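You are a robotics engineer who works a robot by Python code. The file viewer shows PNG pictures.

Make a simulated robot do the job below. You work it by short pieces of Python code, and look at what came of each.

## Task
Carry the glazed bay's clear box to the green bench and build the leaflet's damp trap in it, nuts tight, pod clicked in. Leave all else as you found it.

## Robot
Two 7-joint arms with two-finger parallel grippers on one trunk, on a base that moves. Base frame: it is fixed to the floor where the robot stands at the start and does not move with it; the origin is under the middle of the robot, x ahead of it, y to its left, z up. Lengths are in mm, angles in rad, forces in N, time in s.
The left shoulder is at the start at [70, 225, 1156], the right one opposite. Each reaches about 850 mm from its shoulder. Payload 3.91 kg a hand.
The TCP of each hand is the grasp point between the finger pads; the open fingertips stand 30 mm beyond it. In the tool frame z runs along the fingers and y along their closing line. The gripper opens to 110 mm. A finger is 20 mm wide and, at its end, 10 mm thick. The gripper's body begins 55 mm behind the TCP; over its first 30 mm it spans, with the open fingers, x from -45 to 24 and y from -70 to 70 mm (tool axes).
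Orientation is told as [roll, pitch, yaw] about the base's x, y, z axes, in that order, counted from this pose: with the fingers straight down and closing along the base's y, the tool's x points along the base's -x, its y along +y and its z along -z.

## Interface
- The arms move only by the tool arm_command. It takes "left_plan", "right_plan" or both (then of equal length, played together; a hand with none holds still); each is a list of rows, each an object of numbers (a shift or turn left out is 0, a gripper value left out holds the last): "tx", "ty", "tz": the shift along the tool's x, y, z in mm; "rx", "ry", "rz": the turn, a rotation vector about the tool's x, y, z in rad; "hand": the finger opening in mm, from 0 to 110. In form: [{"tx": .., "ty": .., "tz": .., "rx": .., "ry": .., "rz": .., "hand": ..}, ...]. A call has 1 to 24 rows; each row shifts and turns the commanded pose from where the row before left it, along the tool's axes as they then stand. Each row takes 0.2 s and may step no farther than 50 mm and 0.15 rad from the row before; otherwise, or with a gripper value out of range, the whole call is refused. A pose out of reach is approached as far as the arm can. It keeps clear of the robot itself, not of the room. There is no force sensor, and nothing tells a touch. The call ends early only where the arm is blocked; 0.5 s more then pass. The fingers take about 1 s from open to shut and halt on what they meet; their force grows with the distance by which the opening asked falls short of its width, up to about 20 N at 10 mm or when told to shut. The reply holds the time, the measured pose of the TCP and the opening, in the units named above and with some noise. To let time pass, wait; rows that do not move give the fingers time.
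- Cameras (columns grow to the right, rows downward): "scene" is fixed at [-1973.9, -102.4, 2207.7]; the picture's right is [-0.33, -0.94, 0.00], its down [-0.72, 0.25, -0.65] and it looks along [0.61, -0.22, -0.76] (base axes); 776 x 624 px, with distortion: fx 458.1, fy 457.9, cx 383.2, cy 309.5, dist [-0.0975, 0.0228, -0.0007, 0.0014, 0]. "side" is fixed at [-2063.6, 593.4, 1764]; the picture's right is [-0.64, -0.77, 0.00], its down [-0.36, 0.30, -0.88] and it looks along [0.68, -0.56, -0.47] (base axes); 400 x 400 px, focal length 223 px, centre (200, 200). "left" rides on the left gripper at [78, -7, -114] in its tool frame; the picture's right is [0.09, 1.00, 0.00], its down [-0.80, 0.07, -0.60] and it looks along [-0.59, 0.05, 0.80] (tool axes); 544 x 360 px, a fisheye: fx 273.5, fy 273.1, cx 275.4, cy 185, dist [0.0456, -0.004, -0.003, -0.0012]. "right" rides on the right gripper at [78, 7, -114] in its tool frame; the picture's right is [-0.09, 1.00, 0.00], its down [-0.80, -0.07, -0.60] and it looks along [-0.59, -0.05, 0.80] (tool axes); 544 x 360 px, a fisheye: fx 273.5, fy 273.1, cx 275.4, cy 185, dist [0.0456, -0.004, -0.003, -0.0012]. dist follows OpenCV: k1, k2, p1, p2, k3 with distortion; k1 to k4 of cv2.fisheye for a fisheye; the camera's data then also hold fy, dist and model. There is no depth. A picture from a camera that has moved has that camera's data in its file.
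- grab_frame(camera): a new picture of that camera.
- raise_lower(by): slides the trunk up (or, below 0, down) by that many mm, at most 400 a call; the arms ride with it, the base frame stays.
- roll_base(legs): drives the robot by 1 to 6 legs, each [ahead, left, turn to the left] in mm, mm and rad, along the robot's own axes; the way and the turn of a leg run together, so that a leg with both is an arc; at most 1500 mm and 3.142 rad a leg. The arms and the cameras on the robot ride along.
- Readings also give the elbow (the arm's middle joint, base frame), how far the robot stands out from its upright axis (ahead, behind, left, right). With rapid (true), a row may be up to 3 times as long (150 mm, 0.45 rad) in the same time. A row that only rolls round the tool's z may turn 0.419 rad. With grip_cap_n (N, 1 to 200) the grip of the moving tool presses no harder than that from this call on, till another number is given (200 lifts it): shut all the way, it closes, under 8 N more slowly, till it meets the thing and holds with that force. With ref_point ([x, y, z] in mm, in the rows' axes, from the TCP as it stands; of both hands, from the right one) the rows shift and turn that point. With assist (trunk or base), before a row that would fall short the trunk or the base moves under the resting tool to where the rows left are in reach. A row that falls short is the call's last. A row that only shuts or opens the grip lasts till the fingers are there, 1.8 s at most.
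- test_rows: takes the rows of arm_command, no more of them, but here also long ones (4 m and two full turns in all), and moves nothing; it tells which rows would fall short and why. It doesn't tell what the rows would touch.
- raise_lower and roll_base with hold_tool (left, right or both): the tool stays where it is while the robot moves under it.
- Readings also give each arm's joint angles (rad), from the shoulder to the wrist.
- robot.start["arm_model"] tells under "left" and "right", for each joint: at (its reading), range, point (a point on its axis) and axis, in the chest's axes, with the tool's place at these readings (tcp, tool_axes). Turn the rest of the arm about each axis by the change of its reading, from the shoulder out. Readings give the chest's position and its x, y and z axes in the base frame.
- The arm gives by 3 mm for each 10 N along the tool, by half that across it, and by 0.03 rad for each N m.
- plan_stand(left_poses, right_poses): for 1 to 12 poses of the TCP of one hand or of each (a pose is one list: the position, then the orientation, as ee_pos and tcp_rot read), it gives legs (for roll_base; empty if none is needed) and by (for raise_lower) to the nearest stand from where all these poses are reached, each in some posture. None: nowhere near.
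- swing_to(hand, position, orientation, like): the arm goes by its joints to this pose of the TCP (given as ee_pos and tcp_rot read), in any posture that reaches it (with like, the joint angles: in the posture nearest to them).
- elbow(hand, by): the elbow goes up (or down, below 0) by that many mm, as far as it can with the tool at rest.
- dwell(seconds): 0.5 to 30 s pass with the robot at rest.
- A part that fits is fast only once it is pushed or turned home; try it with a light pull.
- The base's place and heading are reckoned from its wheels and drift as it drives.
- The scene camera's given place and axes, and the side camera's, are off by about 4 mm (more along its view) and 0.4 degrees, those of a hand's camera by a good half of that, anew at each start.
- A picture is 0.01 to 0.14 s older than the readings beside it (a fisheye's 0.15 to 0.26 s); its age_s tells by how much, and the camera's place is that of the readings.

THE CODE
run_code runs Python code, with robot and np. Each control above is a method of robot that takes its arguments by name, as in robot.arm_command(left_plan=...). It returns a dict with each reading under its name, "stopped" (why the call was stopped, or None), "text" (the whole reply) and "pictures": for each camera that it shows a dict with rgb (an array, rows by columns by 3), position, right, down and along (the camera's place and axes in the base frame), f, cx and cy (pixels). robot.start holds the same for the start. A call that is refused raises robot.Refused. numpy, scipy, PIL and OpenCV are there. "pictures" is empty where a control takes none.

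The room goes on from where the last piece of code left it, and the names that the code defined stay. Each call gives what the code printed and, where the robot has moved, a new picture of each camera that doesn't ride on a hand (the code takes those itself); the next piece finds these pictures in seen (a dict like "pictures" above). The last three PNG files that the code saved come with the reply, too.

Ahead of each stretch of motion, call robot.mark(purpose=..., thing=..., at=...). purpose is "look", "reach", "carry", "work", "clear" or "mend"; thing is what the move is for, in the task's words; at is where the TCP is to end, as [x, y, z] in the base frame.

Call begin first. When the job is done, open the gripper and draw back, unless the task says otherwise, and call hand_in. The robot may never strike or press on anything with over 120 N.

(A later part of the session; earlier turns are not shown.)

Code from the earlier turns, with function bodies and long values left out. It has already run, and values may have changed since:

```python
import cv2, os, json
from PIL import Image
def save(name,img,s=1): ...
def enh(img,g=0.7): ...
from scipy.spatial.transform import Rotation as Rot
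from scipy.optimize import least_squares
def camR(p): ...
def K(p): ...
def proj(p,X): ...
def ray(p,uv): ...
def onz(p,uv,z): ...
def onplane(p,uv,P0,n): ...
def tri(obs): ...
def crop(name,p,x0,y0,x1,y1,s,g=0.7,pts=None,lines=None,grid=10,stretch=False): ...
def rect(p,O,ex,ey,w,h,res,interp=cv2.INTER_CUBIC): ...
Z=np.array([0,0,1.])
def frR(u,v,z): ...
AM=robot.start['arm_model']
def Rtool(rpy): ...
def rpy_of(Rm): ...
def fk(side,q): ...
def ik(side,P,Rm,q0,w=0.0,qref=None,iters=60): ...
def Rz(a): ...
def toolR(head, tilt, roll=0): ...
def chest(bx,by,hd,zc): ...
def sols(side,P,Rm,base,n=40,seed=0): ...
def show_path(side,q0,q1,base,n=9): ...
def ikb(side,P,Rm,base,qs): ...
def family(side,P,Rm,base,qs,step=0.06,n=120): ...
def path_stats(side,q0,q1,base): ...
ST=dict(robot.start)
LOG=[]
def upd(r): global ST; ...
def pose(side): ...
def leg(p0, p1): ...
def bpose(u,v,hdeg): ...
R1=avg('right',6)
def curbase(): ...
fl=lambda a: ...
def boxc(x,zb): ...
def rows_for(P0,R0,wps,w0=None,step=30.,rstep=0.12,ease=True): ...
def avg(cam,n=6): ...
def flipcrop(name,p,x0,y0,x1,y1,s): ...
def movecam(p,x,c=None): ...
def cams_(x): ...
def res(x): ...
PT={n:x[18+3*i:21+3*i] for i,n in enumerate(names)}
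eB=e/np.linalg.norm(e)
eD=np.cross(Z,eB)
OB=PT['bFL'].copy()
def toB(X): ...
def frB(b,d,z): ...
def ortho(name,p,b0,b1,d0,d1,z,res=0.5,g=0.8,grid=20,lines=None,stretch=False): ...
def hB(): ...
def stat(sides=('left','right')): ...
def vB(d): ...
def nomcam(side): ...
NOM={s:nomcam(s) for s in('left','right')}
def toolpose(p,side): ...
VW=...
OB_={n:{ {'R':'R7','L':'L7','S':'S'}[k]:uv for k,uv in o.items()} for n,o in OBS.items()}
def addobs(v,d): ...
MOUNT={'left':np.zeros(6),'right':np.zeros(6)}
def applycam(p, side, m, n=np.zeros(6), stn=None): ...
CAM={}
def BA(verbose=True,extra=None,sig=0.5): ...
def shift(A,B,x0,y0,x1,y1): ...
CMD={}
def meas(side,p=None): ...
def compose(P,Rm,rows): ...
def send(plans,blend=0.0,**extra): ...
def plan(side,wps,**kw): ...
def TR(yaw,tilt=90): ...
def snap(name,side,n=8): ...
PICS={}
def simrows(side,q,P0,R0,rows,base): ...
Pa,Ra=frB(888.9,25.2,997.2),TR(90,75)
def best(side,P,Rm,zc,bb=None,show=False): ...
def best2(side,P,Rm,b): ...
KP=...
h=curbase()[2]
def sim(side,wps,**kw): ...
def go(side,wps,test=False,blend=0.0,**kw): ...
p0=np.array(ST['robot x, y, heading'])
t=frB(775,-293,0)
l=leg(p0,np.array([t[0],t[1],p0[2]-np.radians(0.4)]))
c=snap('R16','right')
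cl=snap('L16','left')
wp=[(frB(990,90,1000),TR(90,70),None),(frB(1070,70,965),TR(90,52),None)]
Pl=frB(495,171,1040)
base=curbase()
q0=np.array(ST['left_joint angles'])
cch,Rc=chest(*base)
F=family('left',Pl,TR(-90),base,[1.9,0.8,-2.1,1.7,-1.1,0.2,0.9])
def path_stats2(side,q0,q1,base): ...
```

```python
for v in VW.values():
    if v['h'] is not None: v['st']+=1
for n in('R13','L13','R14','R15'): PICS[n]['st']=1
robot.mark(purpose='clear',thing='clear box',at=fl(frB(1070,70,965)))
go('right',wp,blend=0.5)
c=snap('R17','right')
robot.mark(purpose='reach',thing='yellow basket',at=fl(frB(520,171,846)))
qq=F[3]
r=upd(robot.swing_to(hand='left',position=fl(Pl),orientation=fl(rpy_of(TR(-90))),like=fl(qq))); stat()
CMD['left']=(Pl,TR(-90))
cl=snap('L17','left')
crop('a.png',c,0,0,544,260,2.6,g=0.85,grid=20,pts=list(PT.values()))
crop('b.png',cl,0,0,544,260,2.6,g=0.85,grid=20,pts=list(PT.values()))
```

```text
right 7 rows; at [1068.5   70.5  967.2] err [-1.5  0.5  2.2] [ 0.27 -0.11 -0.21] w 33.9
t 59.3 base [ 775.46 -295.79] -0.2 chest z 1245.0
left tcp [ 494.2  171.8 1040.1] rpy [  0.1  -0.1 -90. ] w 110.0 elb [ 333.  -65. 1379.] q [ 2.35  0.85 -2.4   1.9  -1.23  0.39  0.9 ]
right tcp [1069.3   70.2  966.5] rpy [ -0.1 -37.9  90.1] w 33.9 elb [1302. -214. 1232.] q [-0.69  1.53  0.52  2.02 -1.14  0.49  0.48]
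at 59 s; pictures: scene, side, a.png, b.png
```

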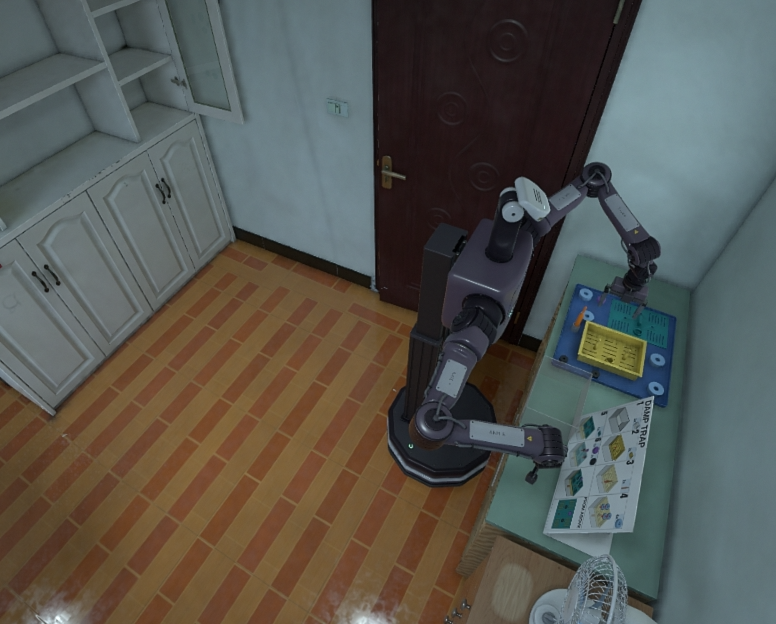

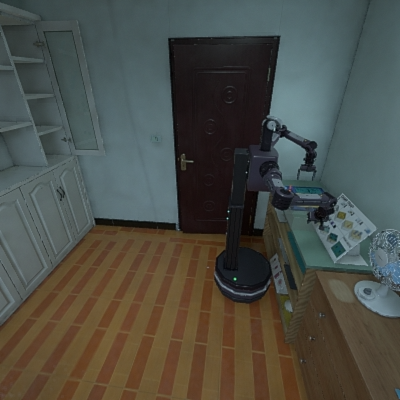

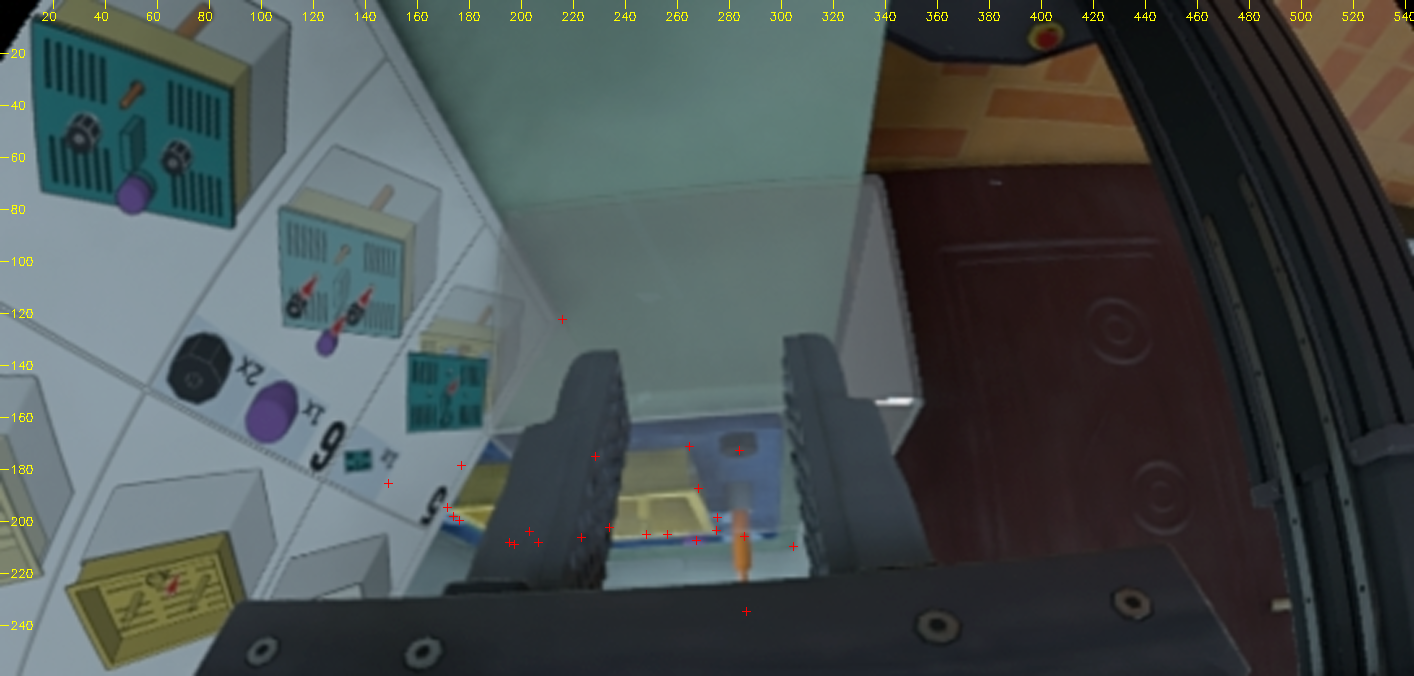

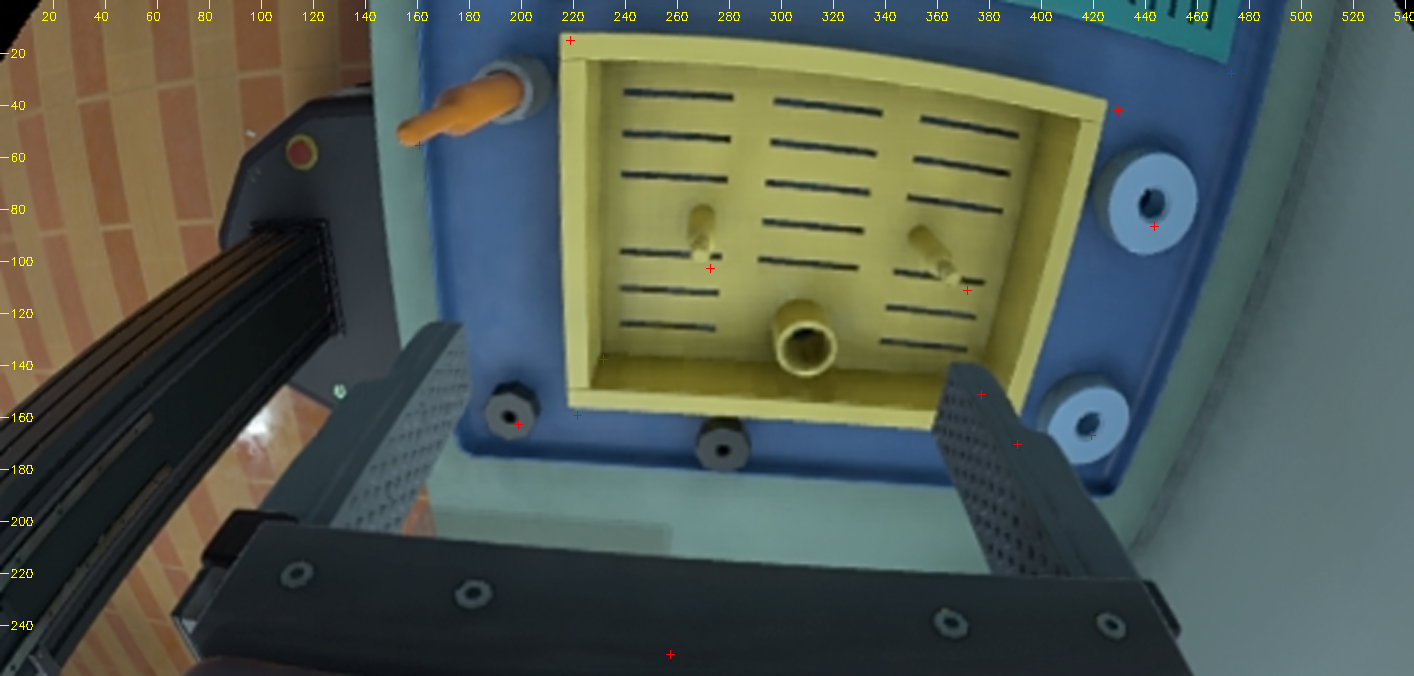

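```python
from scipy.ndimage import gaussian_filter1d, map_coordinates
def sample(c,X):
    q=proj(c,X.reshape(-1,3)); img=c['rgb'].astype(np.float32)
    out=np.stack([map_coordinates(img[...,k],[q[:,1],q[:,0]],order=1,mode='constant',cval=np.nan) for k in range(3)],-1)
    return out.reshape(X.shape[:-1]+(3,))
def peak(prof,s,mode,wv=None,sm=0.35):
    """prof: (n,3) colour along s. mode: 'mag', '+' (brighter outward), '-' , 'ridge', 'valley'"""
    if np.isnan(prof).any(): return np.nan,0
    ds=s[1]-s[0]; wv=np.array([1,1,1.])/3 if wv is None else np.array(wv,float)
    if mode=='mag': g=np.linalg.norm(gaussian_filter1d(prof,sm/ds,axis=0,order=1,mode='nearest'),axis=1)/ds
    elif mode in'+-': g=gaussian_filter1d(prof@wv,sm/ds,order=1,mode='nearest')/ds*(1 if mode=='+' else -1)
    else: g=gaussian_filter1d(prof@wv,sm/ds,order=2,mode='nearest')/ds**2*(-1 if mode=='ridge' else 1)
    i=int(np.argmax(g))
    if i<2 or i>len(s)-3 or g[i]<=0: return np.nan,0
    a=i
    while a>0 and g[a-1]>0.5*g[i]: a-=1
    b=i
    while b<len(s)-1 and g[b+1]>0.5*g[i]: b+=1
    w=g[a:b+1]-0.5*g[i]; return float((s[a:b+1]*w).sum()/w.sum()),float(g[i])
DRAW=[]
def fitline(c,A,B,mode='mag',half=3.5,n=8,wv=None,sm=0.4,nrm=None):
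    """A,B bench coords; normal = left of A->B in the horizontal plane. returns points (bench coords) and a line (point,dir)"""
    A=np.array(A,float);B=np.array(B,float); L=np.linalg.norm(B-A); t=(B-A)/L; nr=np.cross([0,0,1.],t) if nrm is None else np.array(nrm,float); s=np.arange(-half,half+.01,0.1); o=[]
    for i in range(n):
        a=np.linspace(i,i+1,9)*L/n; Pb=A+a[:,None,None]*t+s[None,:,None]*nr
        prof=sample(c,OB+Pb[...,0:1]*eB+Pb[...,1:2]*eD+Pb[...,2:3]*Z).mean(0); off,g=peak(prof,s,mode,wv,sm)
        if not np.isnan(off): o.append((a.mean(),off))
    o=np.array(o); r=least_squares(lambda x:x[0]+x[1]*o[:,0]-o[:,1],[np.median(o[:,1]),0],loss='cauchy',f_scale=0.25)
    P0=A+r.x[0]*nr; P1=B+(r.x[0]+r.x[1]*L)*nr; DRAW.append(A+o[:,0:1]*t+o[:,1:2]*nr)
    return P0,P1,float(np.median(np.abs(r.fun)))
def inter(l1,l2):
    p,d=l1[0],l1[1]-l1[0]; q,e=l2[0],l2[1]-l2[0]; s=np.linalg.solve(np.array([d[:2],-e[:2]]).T,(q-p)[:2]); return p+s[0]*d
def fitcircle(c,C,r,mode='mag',half=3,arc=(0,360),n=36,wv=None,fixr=False,sm=0.35,it=2):
    C=np.array(C,float); s=np.arange(-half,half+.01,0.1); arcs=arc if isinstance(arc[0],(tuple,list)) else [arc]
    angs=np.concatenate([np.radians(np.arange(a,b,360/n)) for a,b in arcs])
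    for k in range(it):
        o=[]
        for a in angs:
            aa=a+np.linspace(-.5,.5,5)*2*np.pi/n; e=np.stack([np.cos(aa),np.sin(aa),0*aa],1); Pb=C+(r+s[None,:,None])*e[:,None,:]
            off,g=peak(sample(c,OB+Pb[...,0:1]*eB+Pb[...,1:2]*eD+Pb[...,2:3]*Z).mean(0),s,mode,wv,sm)
            if not np.isnan(off): o.append(C+(r+off)*e[2])
        o=np.array(o); f=lambda x:np.hypot(o[:,0]-x[0],o[:,1]-x[1])-(r if fixr else x[2])
        rr=least_squares(f,[C[0],C[1],r],loss='cauchy',f_scale=0.25); C=np.array([rr.x[0],rr.x[1],C[2]]); r=r if fixr else rr.x[2]
    DRAW.append(o); return C,r,float(np.median(np.abs(rr.fun))),len(o)
def pix(c,Pb): return tuple(proj(c,frB(*Pb))[0])
def showdraw(name,c,x0,y0,x1,y1,s,g=0.85,stretch=False,extra=None,lines=None):
    P=np.concatenate(DRAW) if DRAW else np.zeros((0,3)); DRAW.clear()
    crop(name,c,x0,y0,x1,y1,s,g=g,stretch=stretch,grid=20 if s<6 else 10,pts=None if extra is None else np.array([frB(*p) for p in extra]),lines=None if lines is None else [[frB(*p) for p in l] for l in lines])
    im=np.array(Image.open(name))
    if len(P):
        for q in proj(c,np.array([frB(*p) for p in P])): cv2.circle(im,(int(round((q[0]-x0+.5)*s-.5)),int(round((q[1]-y0+.5)*s-.5))),1,(255,0,255),-1)
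    Image.fromarray(im).save(name)
# coarse manual tie points first
for n in('R13','R14','R16','L16','R17','L17'): VW[n]=PICS[n]
for v in('R9','L9'): print(v,VW[v]['st'])
addobs('L17',dict(tab3=(443,77.7,.8),tab4=(418,162.7,.8),nut1=(195.4,160,.8),nut2=(277.5,172.7,.8),floattip=(155.5,51.5,1),postN=(269,96,1),postF=(365.3,105.3,1),rimNL=(214.7,12.3,.8),rimFL=(425.4,37.7,.8),rimNR=(218,155.4,.8),lidFR=(472,23.5,.8),tube=(309.3,132.5,.8)))
addobs('L16',dict(tab1=(311,45.4),tab2=(246.8,54.2),tab3=(205.6,172.2),nut1=(126.7,37.3),nut2=(128,91.8),pod=(305,77.3),floattip=(190.8,46.7),postN=(172.7,87.3),rimNL=(220,53.8),rimNR=(133.3,57),rimFL=(222,159.6),tube=(156.7,108.5),holeN=(279.2,121.3),holeF=(275.5,163.3),holeFl=(300.3,144.3),lidNL=(321.5,97.3),bFL=(431.5,30.5)))
addobs('L9',dict(tube=(95.2,112.8)))
addobs('R14',dict(tab4=(90.7,173.5),nut1=(324.5,135.5,1),nut2=(221.3,134.3,1),rimNR=(295,166.2),rimFR=(118,183.8),baskbotNR=(287.3,152.8),baskbotFR=(137,168)))
addobs('R13',dict(tab4=(95.3,213.3),nut1=(255.7,197.7),lBL=(154,87.5,1)))
addobs('R17',dict(nut1=(283.7,172.5,1)))
OB_['lBL']['R16']=(250,100,30)
r=BA(verbose=True)
```

```text
R9 1
L9 1
left [-2.47  3.47 -1.5 ] [-0.13 -0.26 -0.03] sd [1.42 1.45 1.67] [0.12 0.14 0.13]
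right [-4.5   0.1   3.38] [-0.29 -0.08 -0.06] sd [1.9  1.4  1.56] [0.15 0.15 0.13]
stance 1 [0.46 1.65] 0.07854239391171185
stance 2 [-0.3   2.82] -0.07922284430628221
tab1 [256.   79.8 823.5] sd [1.4 1.5 2.5] R7(0.5,-0.2) L7(-0.4,0.1) S(0.2,0.1) L9(0.1,0.2) L16(-0.0,-0.0)
tab2 [378.5 108.2 823.3] sd [1.3 1.3 2.3] R7(-0.1,0.1) L7(0.0,-0.0) S(-0.1,0.1) L9(-0.1,0.1) L16(0.2,-0.2)
tab3 [471.1 397.9 822.9] sd [2.  1.8 2.6] R7(1.3,-0.1) S(0.2,0.5) L17(-0.5,0.6) L16(0.2,0.4)
tab4 [606.7 406.9 823.3] sd [1.7 1.7 2. ] R7(-0.0,-0.1) S(0.1,0.2) L9(0.2,0.2) R9(-0.0,0.0) L17(-0.2,0.3) R14(0.3,-0.0) R13(-0.1,0.2)
nut1 [630.8  71.3 825. ] sd [1.2 1.2 1.9] R7(0.2,-0.3) S(-0.1,0.0) L9(-0.2,0.1) L17(0.2,-0.3) L16(-0.2,0.1) R14(-0.4,0.2) R13(-0.1,0.1) R17(0.9,0.1)
nut2 [643.6 191.9 824.8] sd [1.4 1.3 2. ] R7(0.3,-0.3) S(0.1,0.1) L9(-0.0,0.1) L17(0.3,-0.3) L16(-0.5,0.1) R14(0.2,0.2)
pod [259.8 144.9 826.6] sd [1.4 1.5 2.6] R7(-0.2,0.3) S(-0.1,0.3) L9(0.1,0.0) L16(0.0,-0.2)
floattip [456.1  78.  943.3] sd [1.1 1.1 1.9] R7(-0.1,0.0) S(-0.1,0.2) L9(-0.4,0.2) L17(0.1,-0.1) L16(0.4,-0.2)
postN [517.4 170.1 867.6] sd [1.3 1.3 2.1] R7(-0.0,-0.1) S(0.0,-0.2) L9(0.2,-0.3) L17(-0.3,1.9) L16(0.4,0.4)
postF [514.  281.3 868.3] sd [1.6 1.6 2.2] R7(-0.1,-0.0) S(-0.0,-0.4) L9(0.1,-1.3) L17(1.8,0.7)
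rimNR [606.8 109.3 849. ] sd [1.2 1.2 1.8] R7(-0.1,-0.4) S(0.1,-0.1) L9(0.2,-0.1) R9(0.5,0.4) L17(-0.1,0.1) L16(-0.2,-0.2) R14(-0.6,-0.1)
rimNL [428.1 106.  849.4] sd [1.2 1.2 2. ] R7(-0.1,-0.0) S(-0.1,-0.1) L9(-0.2,0.2) R9(0.3,-0.3) L17(-0.2,-1.1) L16(-0.5,0.3)
rimFR [602.7 343.8 849.6] sd [1.6 1.7 2. ] R7(0.5,0.4) S(0.1,0.1) L9(0.1,-0.3) R9(-0.4,-0.0) R14(0.1,-0.1)
rimFL [424.3 340.4 850.6] sd [1.6 1.6 2.2] R7(-0.4,0.2) S(-0.4,-0.4) R9(0.0,-0.2) L17(0.1,-0.1) L16(-0.0,0.1)
baskbotNR [598.1 116.3 807.6] sd [1.4 1.7 2. ] R7(-0.4,-0.1) S(-0.4,-0.6) R9(-0.1,-0.1) R14(0.0,0.2)
baskbotFR [596.6 333.7 808.1] sd [1.6 2.3 2.3] R7(-0.1,-0.1) S(-0.0,0.1) R9(0.2,0.1) R14(-0.1,0.0)
lidNL [214.6 190.1 806.2] sd [1.6 1.8 2.7] R7(0.1,0.0) S(-0.1,0.4) L9(-0.4,0.2) L16(0.5,-0.2)
bFL [ -4.1   1.7 796.6] sd [2.  2.2 3.3] R7(-0.5,0.4) L7(0.4,-0.1) S(-0.4,-0.2) L9(0.2,-0.5) L16(-0.6,0.4)
bFR [1296.8    4.6  797.1] sd [3.6 2.8 3.9] L7(-0.2,-0.4) S(0.3,0.0)
lBR [1260.3  169.7  808.3] sd [3.4 2.4 2.9] R7(-0.2,0.0) L7(0.7,0.4) S(-0.2,-0.0)
lTR [1260.   321.4 1066.4] sd [3.7 2.8 2.3] R7(0.2,-0.0) L7(-0.4,0.0) S(-0.1,0.1)
lBL [841.8 165.9 805.6] sd [1.7 1.7 2.1] R7(-0.1,0.3) S(0.4,-0.2) L9(0.2,-0.1) R9(-0.1,0.0) R13(1.1,-0.6) R16(0.5,-0.1)
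holeN [302.2 254.2 811. ] sd [1.7 1.7 3.2] L9(0.2,0.1) S(-0.1,-0.1) L16(-0.2,-0.0)
holeF [300.  365.1 809.9] sd [2.  2.  3.1] L9(-0.2,0.0) S(0.3,0.1) L16(0.2,-0.2)
holeFl [247.  307.2 810.5] sd [1.9 2.  3.3] L9(-0.2,0.2) S(0.3,0.1) L16(0.2,-0.4)
lidFL [207.1 428.2 803. ] sd [2.4 2.5 3.4] L9(0.0,0.0) S(-0.0,0.0)
lidFR [385.7 429.6 809.9] sd [2.  2.  2.8] L9(-0.1,0.3) S(0.2,-0.0) L17(-0.5,-0.1)
tube [568.8 225.6 839.6] sd [3.  1.7 5. ] L17(0.1,0.3) L16(0.3,-0.1) L9(-0.1,-0.0)
at 59 s; pictures: none, as the robot has not moved
```

```python
def toolcam(p,side,m):
    q=dict(p); q['position']=NOM[side][0]+m[:3]; q['right'],q['down'],q['along']=(Rot.from_rotvec(m[3:]).as_matrix()@NOM[side][1].T).T; return q
def fingerlines(w):
    L=[]
    for s in(-1,1):
        y=s*w/2; L.append([(10,y,-40),(10,y,30),(-10,y,30),(-10,y,-40)]); L.append([(10,y,30),(10,y+s*10,30),(10,y+s*10,10)])
    return L
def fingerpic(name,p,side,m,w,boxes,s=8):
    ims=[]
    for b in boxes:
        crop('tmp.png',toolcam(p,side,m),*b,s,g=0.55,lines=fingerlines(w),grid=10); ims.append(np.array(Image.open('tmp.png')))
    os.remove('tmp.png'); Image.fromarray(np.concatenate(ims,1)).save(name)
fingerpic('a.png',CAM['L17'],'left',np.zeros(6),110,[(105,115,190,215),(350,130,435,230)])
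fingerpic('b.png',CAM['L17'],'left',MOUNT['left'],110,[(105,115,190,215),(350,130,435,230)])
fingerpic('c.png',R1,'right',np.zeros(6),109.8,[(105,135,190,235),(355,118,440,218)])
```

```text
at 59 s; pictures: a.png, b.png, c.png
```

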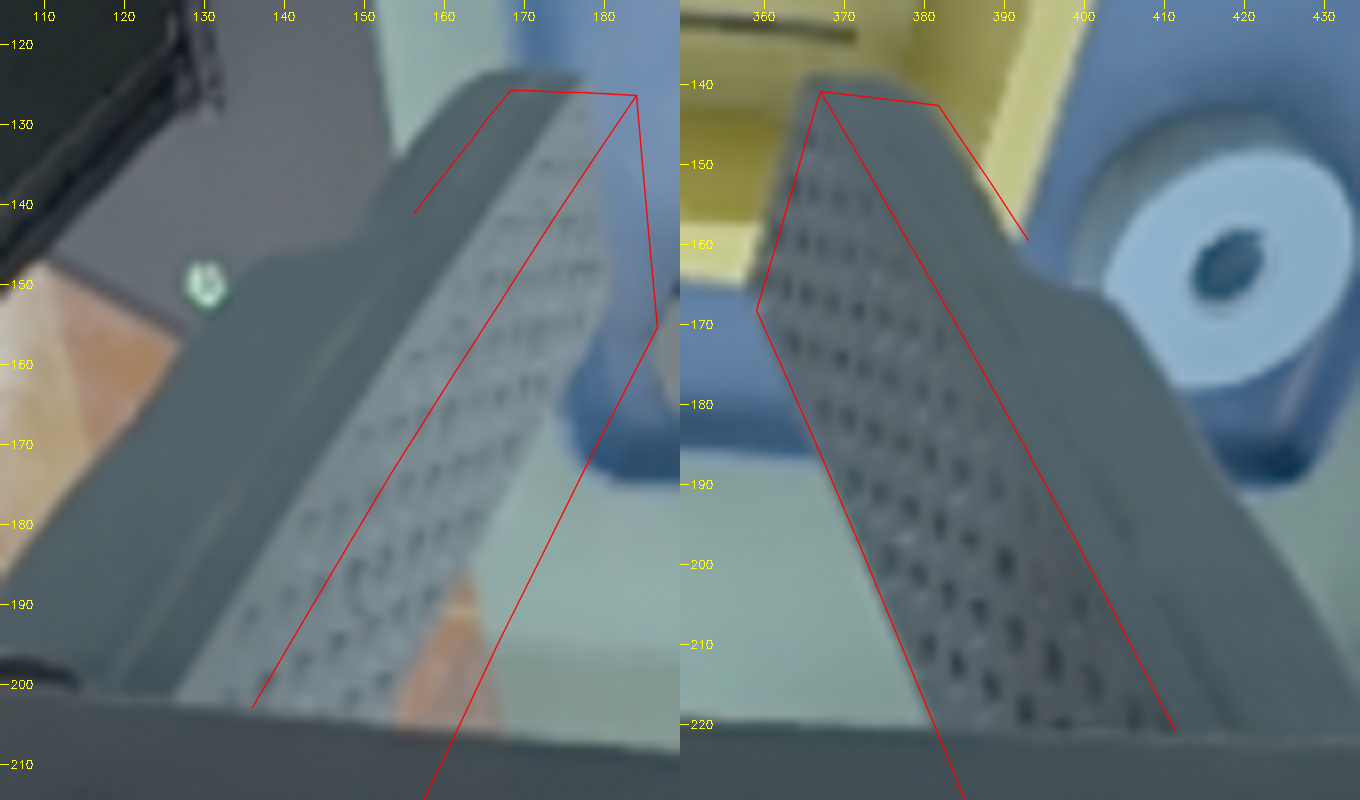

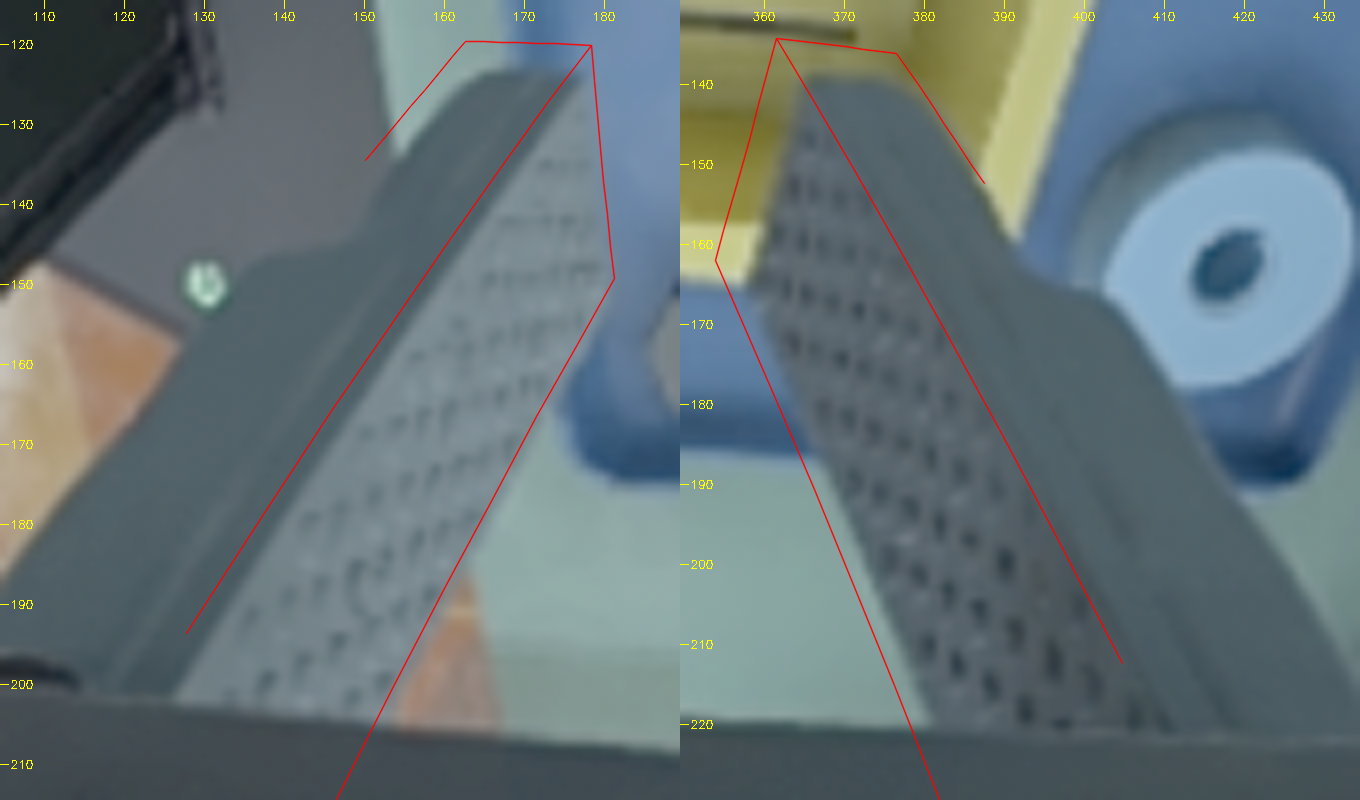

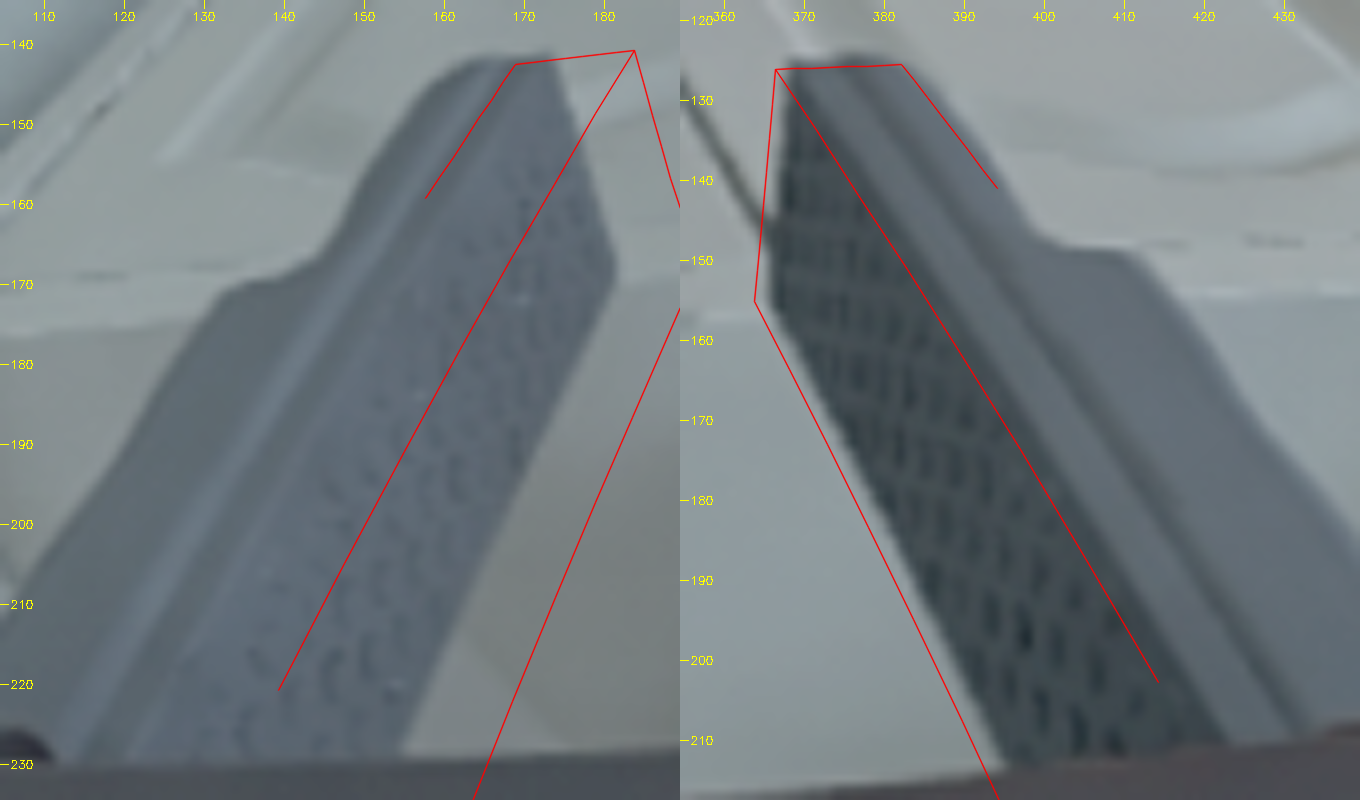

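```python
FING={'left':[dict(w=110.,pts={(1,-1):(177.6,123.7),(-1,-1):(180.4,150.8),(1,1):(365.2,139),(-1,1):(358,165)},lin={(1,-1):(126,202),(-1,-1):(153,206),(-1,1):(381,220)})],
      'right':[dict(w=109.8,pts={(1,-1):(173.5,141.3),(-1,-1):(181.8,168.8),(1,1):(368.5,125),(-1,1):(366,155)},lin={(-1,-1):(154.5,229),(-1,1):(395,213),(1,1):(423,210.5)})]}
def fingres(side,m,hx=9.5,tz=30.,dy=0.):
    c=toolcam(PICS['L17' if side=='left' else 'R17']['p'],side,m); o=[]
    for f in FING[side]:
        w=f['w']/2+dy
        for (i,j),uv in f['pts'].items(): o+=list(proj(c,(i*hx,j*w,tz))[0]-uv)
        for (i,j),uv in f['lin'].items():
            d=ray(c,uv)[0]; n=np.cross(np.array([i*hx,j*w,0])-c['position'],[0,0,1.]); o.append(273*d@n/np.linalg.norm(n))
    return np.array(o)
def f(x): return np.r_[fingres('left',x[:6],*x[12:])/0.5,fingres('right',x[6:12],*x[12:])/0.5,x[:12]/np.array([2.3]*3+[.004]*3+[2.3]*3+[.004]*3),(x[12]-10)/1,(x[13]-30)/0.5,x[14]/0.5]
r=least_squares(f,np.r_[np.zeros(12),10,30,0],x_scale=[1,1,1,.003,.003,.003]*2+[1,1,1]); x=r.x
print(x[:3],np.degrees(x[3:6]),x[6:9],np.degrees(x[9:12]),x[12:]); print((r.fun[:22]*.5).round(1)); print(np.sqrt(np.diag(np.linalg.inv(r.jac.T@r.jac))))
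FP=x[12:].copy()
```

```text
[-1.23  1.93 -0.11] [-0.14 -0.26 -0.17] [-3.97  1.92  6.71] [-0.11 -0.05 -0.01] [ 9.64 29.69  1.1 ]
[ 0.5 -0.1  0.5  1.   0.1 -0.4 -0.4  0.2 -0.   0.8 -0.2  0.1  0.1  0.4 -0.  -0.   0.3 -0.3 -0.2  0.2 -0.2  0.1]
[0.67 0.54 1.1  0.   0.   0.   0.64 0.51 1.06 0.   0.   0.   0.12 0.49 0.38]
at 59 s; pictures: none, as the robot has not moved
```

```python
def B(n): return toB(PT[n])
def rimfit(v,segs=None,z=849.5,names=('rimNL','rimNR','rimFR','rimFL'),mode='mag',wv=None,half=3,want=None):
    c=CAM[v]; C=[np.r_[B(n)[:2],z] for n in names]; L={}
    for i in range(4):
        a,b=(segs or {}).get(i,(0.04,0.96))
        if a is None: continue
        A,B_=C[i],C[(i+1)%4]; L[i]=fitline(c,A+a*(B_-A),A+b*(B_-A),mode=mode,wv=wv,half=half)
    out={}
    for i in range(4):
        if i in L and (i-1)%4 in L and (want is None or names[i] in want): out[names[i]]=inter(L[i],L[(i-1)%4])
    print(v,{k:x.round(1) for k,x in out.items()},[round(l[2],2) for l in L.values()]); return out
YW=[0.5,0.5,-1.0]
o=rimfit('L17',segs={1:(0.04,0.8)},mode='+',wv=YW)
addobs('L17',{k:pix(CAM['L17'],x)+(0.3,) for k,x in o.items()})
for n,r_,z in(('tab3',26,823.3),('tab4',26,823.3)):
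    C,rr,e,k=fitcircle(CAM['L17'],np.r_[toB(onz(CAM['L17'],OB_[n]['L17'][:2],z)[0])[:2],z],r_,'-'); C2,r2,e2,k=fitcircle(CAM['L17'],C,8,'+',half=2.5); print(n,C,rr,e,C2,r2,e2); addobs('L17',{n:pix(CAM['L17'],C)+(0.3,)})
C,rr,e,k=fitcircle(CAM['L17'],np.r_[B('tube')[:2],838],12,'+',half=2); print('tube in',C,rr,e); 
C2,r2,e,k=fitcircle(CAM['L17'],C,14.5,'-',half=2,arc=(-100,100),fixr=False); print('tube out',C2,r2,e)
showdraw('a.png',CAM['L17'],140,0,470,200,4.4)
crop('b.png',CAM['L17'],250,68,390,152,10,stretch=True)
crop('c.png',CAM['R14'],205,120,335,230,10,g=0.55)
```

```text
L17 {'rimNL': array([429.2, 106.5, 849.5]), 'rimNR': array([607.6, 109.4, 849.5]), 'rimFR': array([603.6, 344.5, 849.5]), 'rimFL': array([424.8, 341.4, 849.5])} [0.02, 0.02, 0.04, 0.01]
tab3 [470.7  399.18 823.3 ] 27.425468582498148 0.11841397319217073 [470.64 397.66 823.3 ] 8.201125571005996 0.1839277297795201
tab4 [607.64 408.55 823.3 ] 27.45904420378208 0.15550100865362992 [606.64 407.19 823.3 ] 8.02022502355071 0.12750916757986142
tube in [570.91 226.55 838.  ] 11.847201836782043 0.12198104521711173
tube out [570.63 226.51 838.  ] 15.472646252330293 0.12516270240578553
at 59 s; pictures: a.png, b.png, c.png
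```

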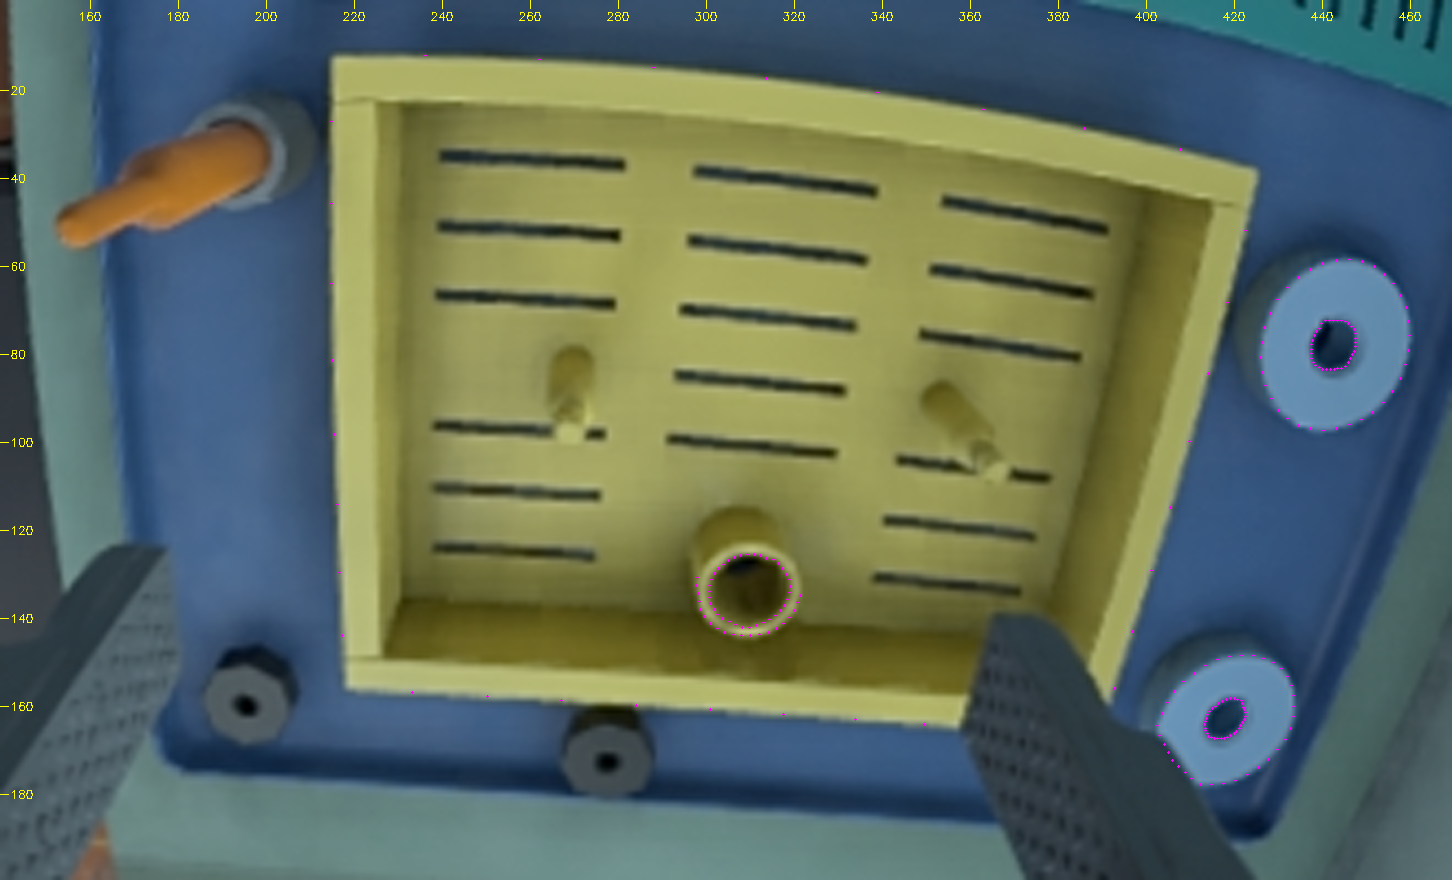

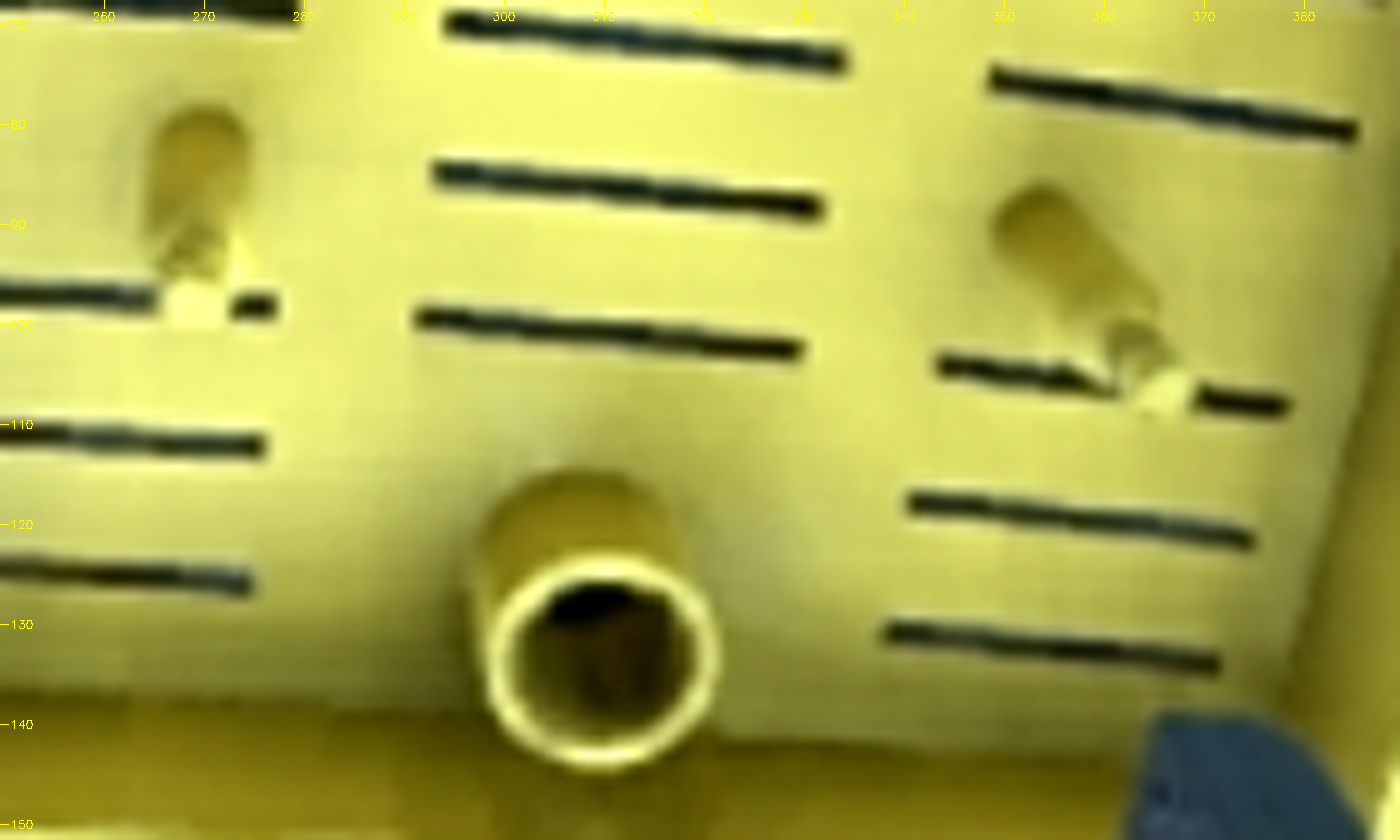

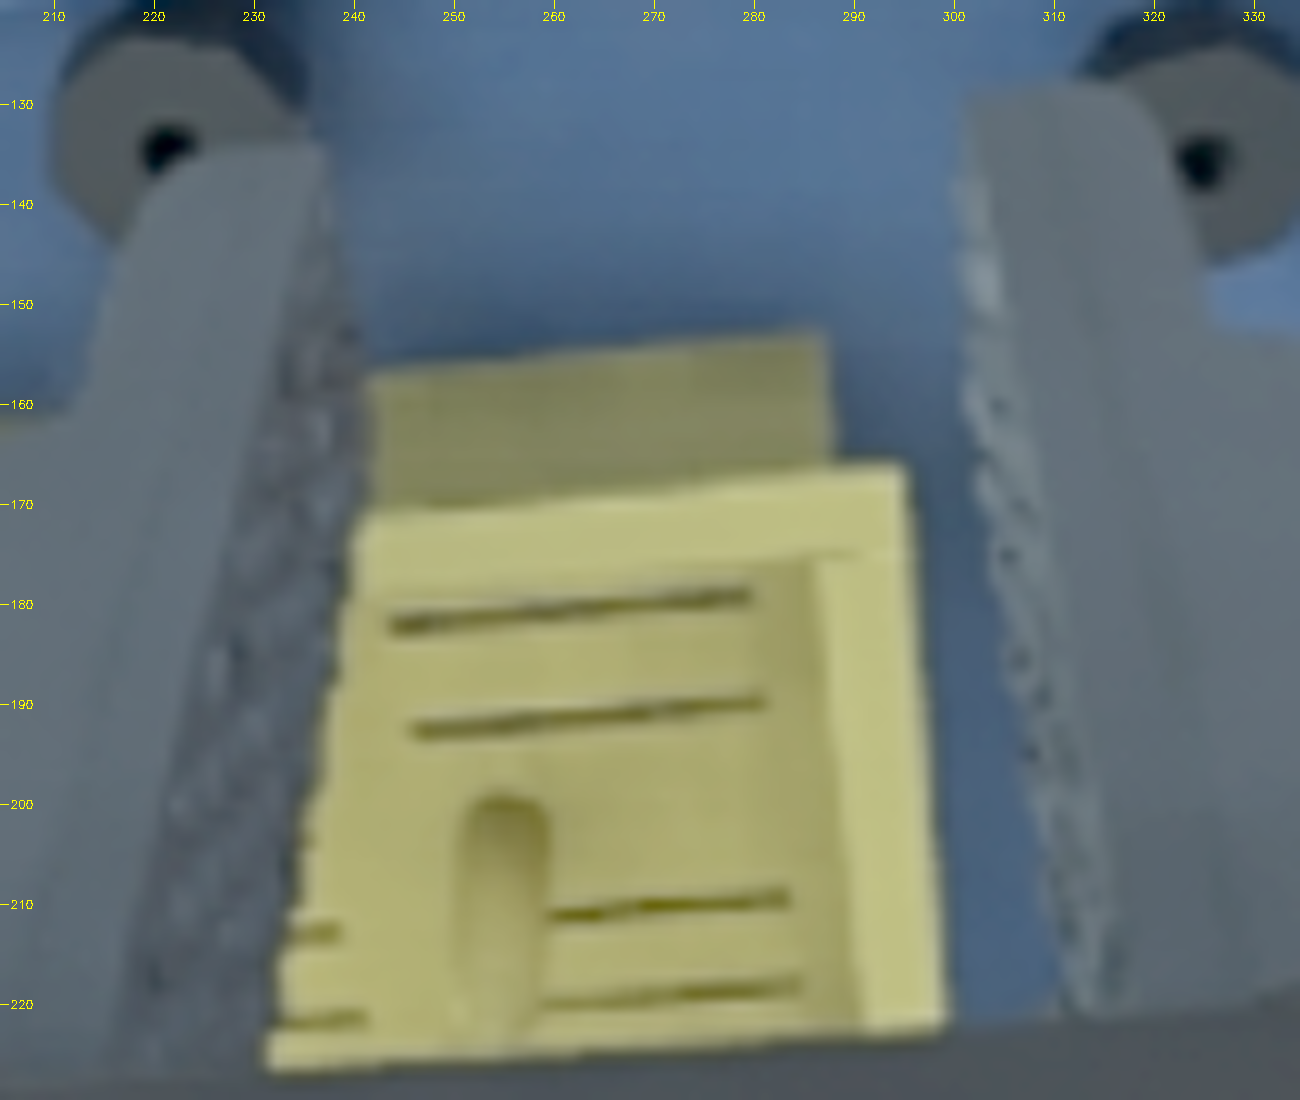

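```python
addobs('L17',dict(postN=(269.2,98,.6),postF=(365.8,106.8,.6),nut1=(195.7,160,.4),nut2=(277.6,172.7,.4),tube=pix(CAM['L17'],(570.8,226.5,838))+(.3,)))
FING['right'].append(dict(w=33.9,pts={(1,-1):(237,134),(1,1):(301,128.7)},lin={(-1,-1):(231.5,224),(-1,1):(311,221)}))
for n,p in dict(xNL=(719.5,-4,910),xNR=(947,-4,910),xFR=(947,167.5,910),xFL=(719.5,167.5,910)).items(): PT[n]=frB(*p)
BN=('xNL','xNR','xFR','xFL')
o=rimfit('R13',segs={0:(0.6,0.95),1:(0.1,0.9),2:(0.35,0.68),3:(0.55,0.95)},z=910,names=BN,mode='ridge',half=4); showdraw('a.png',CAM['R13'],0,0,460,240,3)
addobs('R13',{k:pix(CAM['R13'],x)+(0.6,) for k,x in o.items() if k!='xNL'})
o=rimfit('R14',segs={0:(0.03,0.3),1:(None,0),2:(0.7,0.97),3:(0.05,0.95)},z=910,names=BN,mode='ridge',half=6); showdraw('b.png',CAM['R14'],100,0,500,130,3)
addobs('R14',{k:pix(CAM['R14'],x)+(0.3,) for k,x in o.items()})
o=rimfit('R16',segs={0:(0.3,0.97),1:(0.05,0.95),2:(0.03,0.7),3:(None,0)},z=910,names=BN,mode='ridge',half=6); showdraw('c.png',CAM['R16'],100,0,500,240,3)
addobs('R16',{k:pix(CAM['R16'],x)+(0.3,) for k,x in o.items()})
o=rimfit('L16',segs={0:(0.03,0.6),1:(None,0),2:(0.4,0.97),3:(0.05,0.95)},z=910,names=BN,mode='ridge',half=8); DRAW.clear()
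addobs('L16',{k:pix(CAM['L16'],x)+(0.4,) for k,x in o.items()})
```

```text
R13 {'xNL': array([719.2,  -4.2, 910. ]), 'xNR': array([946.1,  -4.7, 910. ]), 'xFR': array([945.6, 166.3, 910. ]), 'xFL': array([718.6, 166.4, 910. ])} [0.04, 0.03, 0.04, 0.52]
R14 {'xNL': array([720.2,  -6.7, 910. ]), 'xFL': array([720.8, 164.6, 910. ])} [0.05, 0.04, 0.12]
R16 {'xNR': array([947.7,  -5.1, 910. ]), 'xFR': array([948.6, 165.9, 910. ])} [0.07, 0.12, 0.11]
L16 {'xNL': array([719.8,  -3.8, 910. ]), 'xFL': array([720.6, 164.6, 910. ])} [0.13, 0.44, 0.08]
at 59 s; pictures: a.png, b.png, c.png
```

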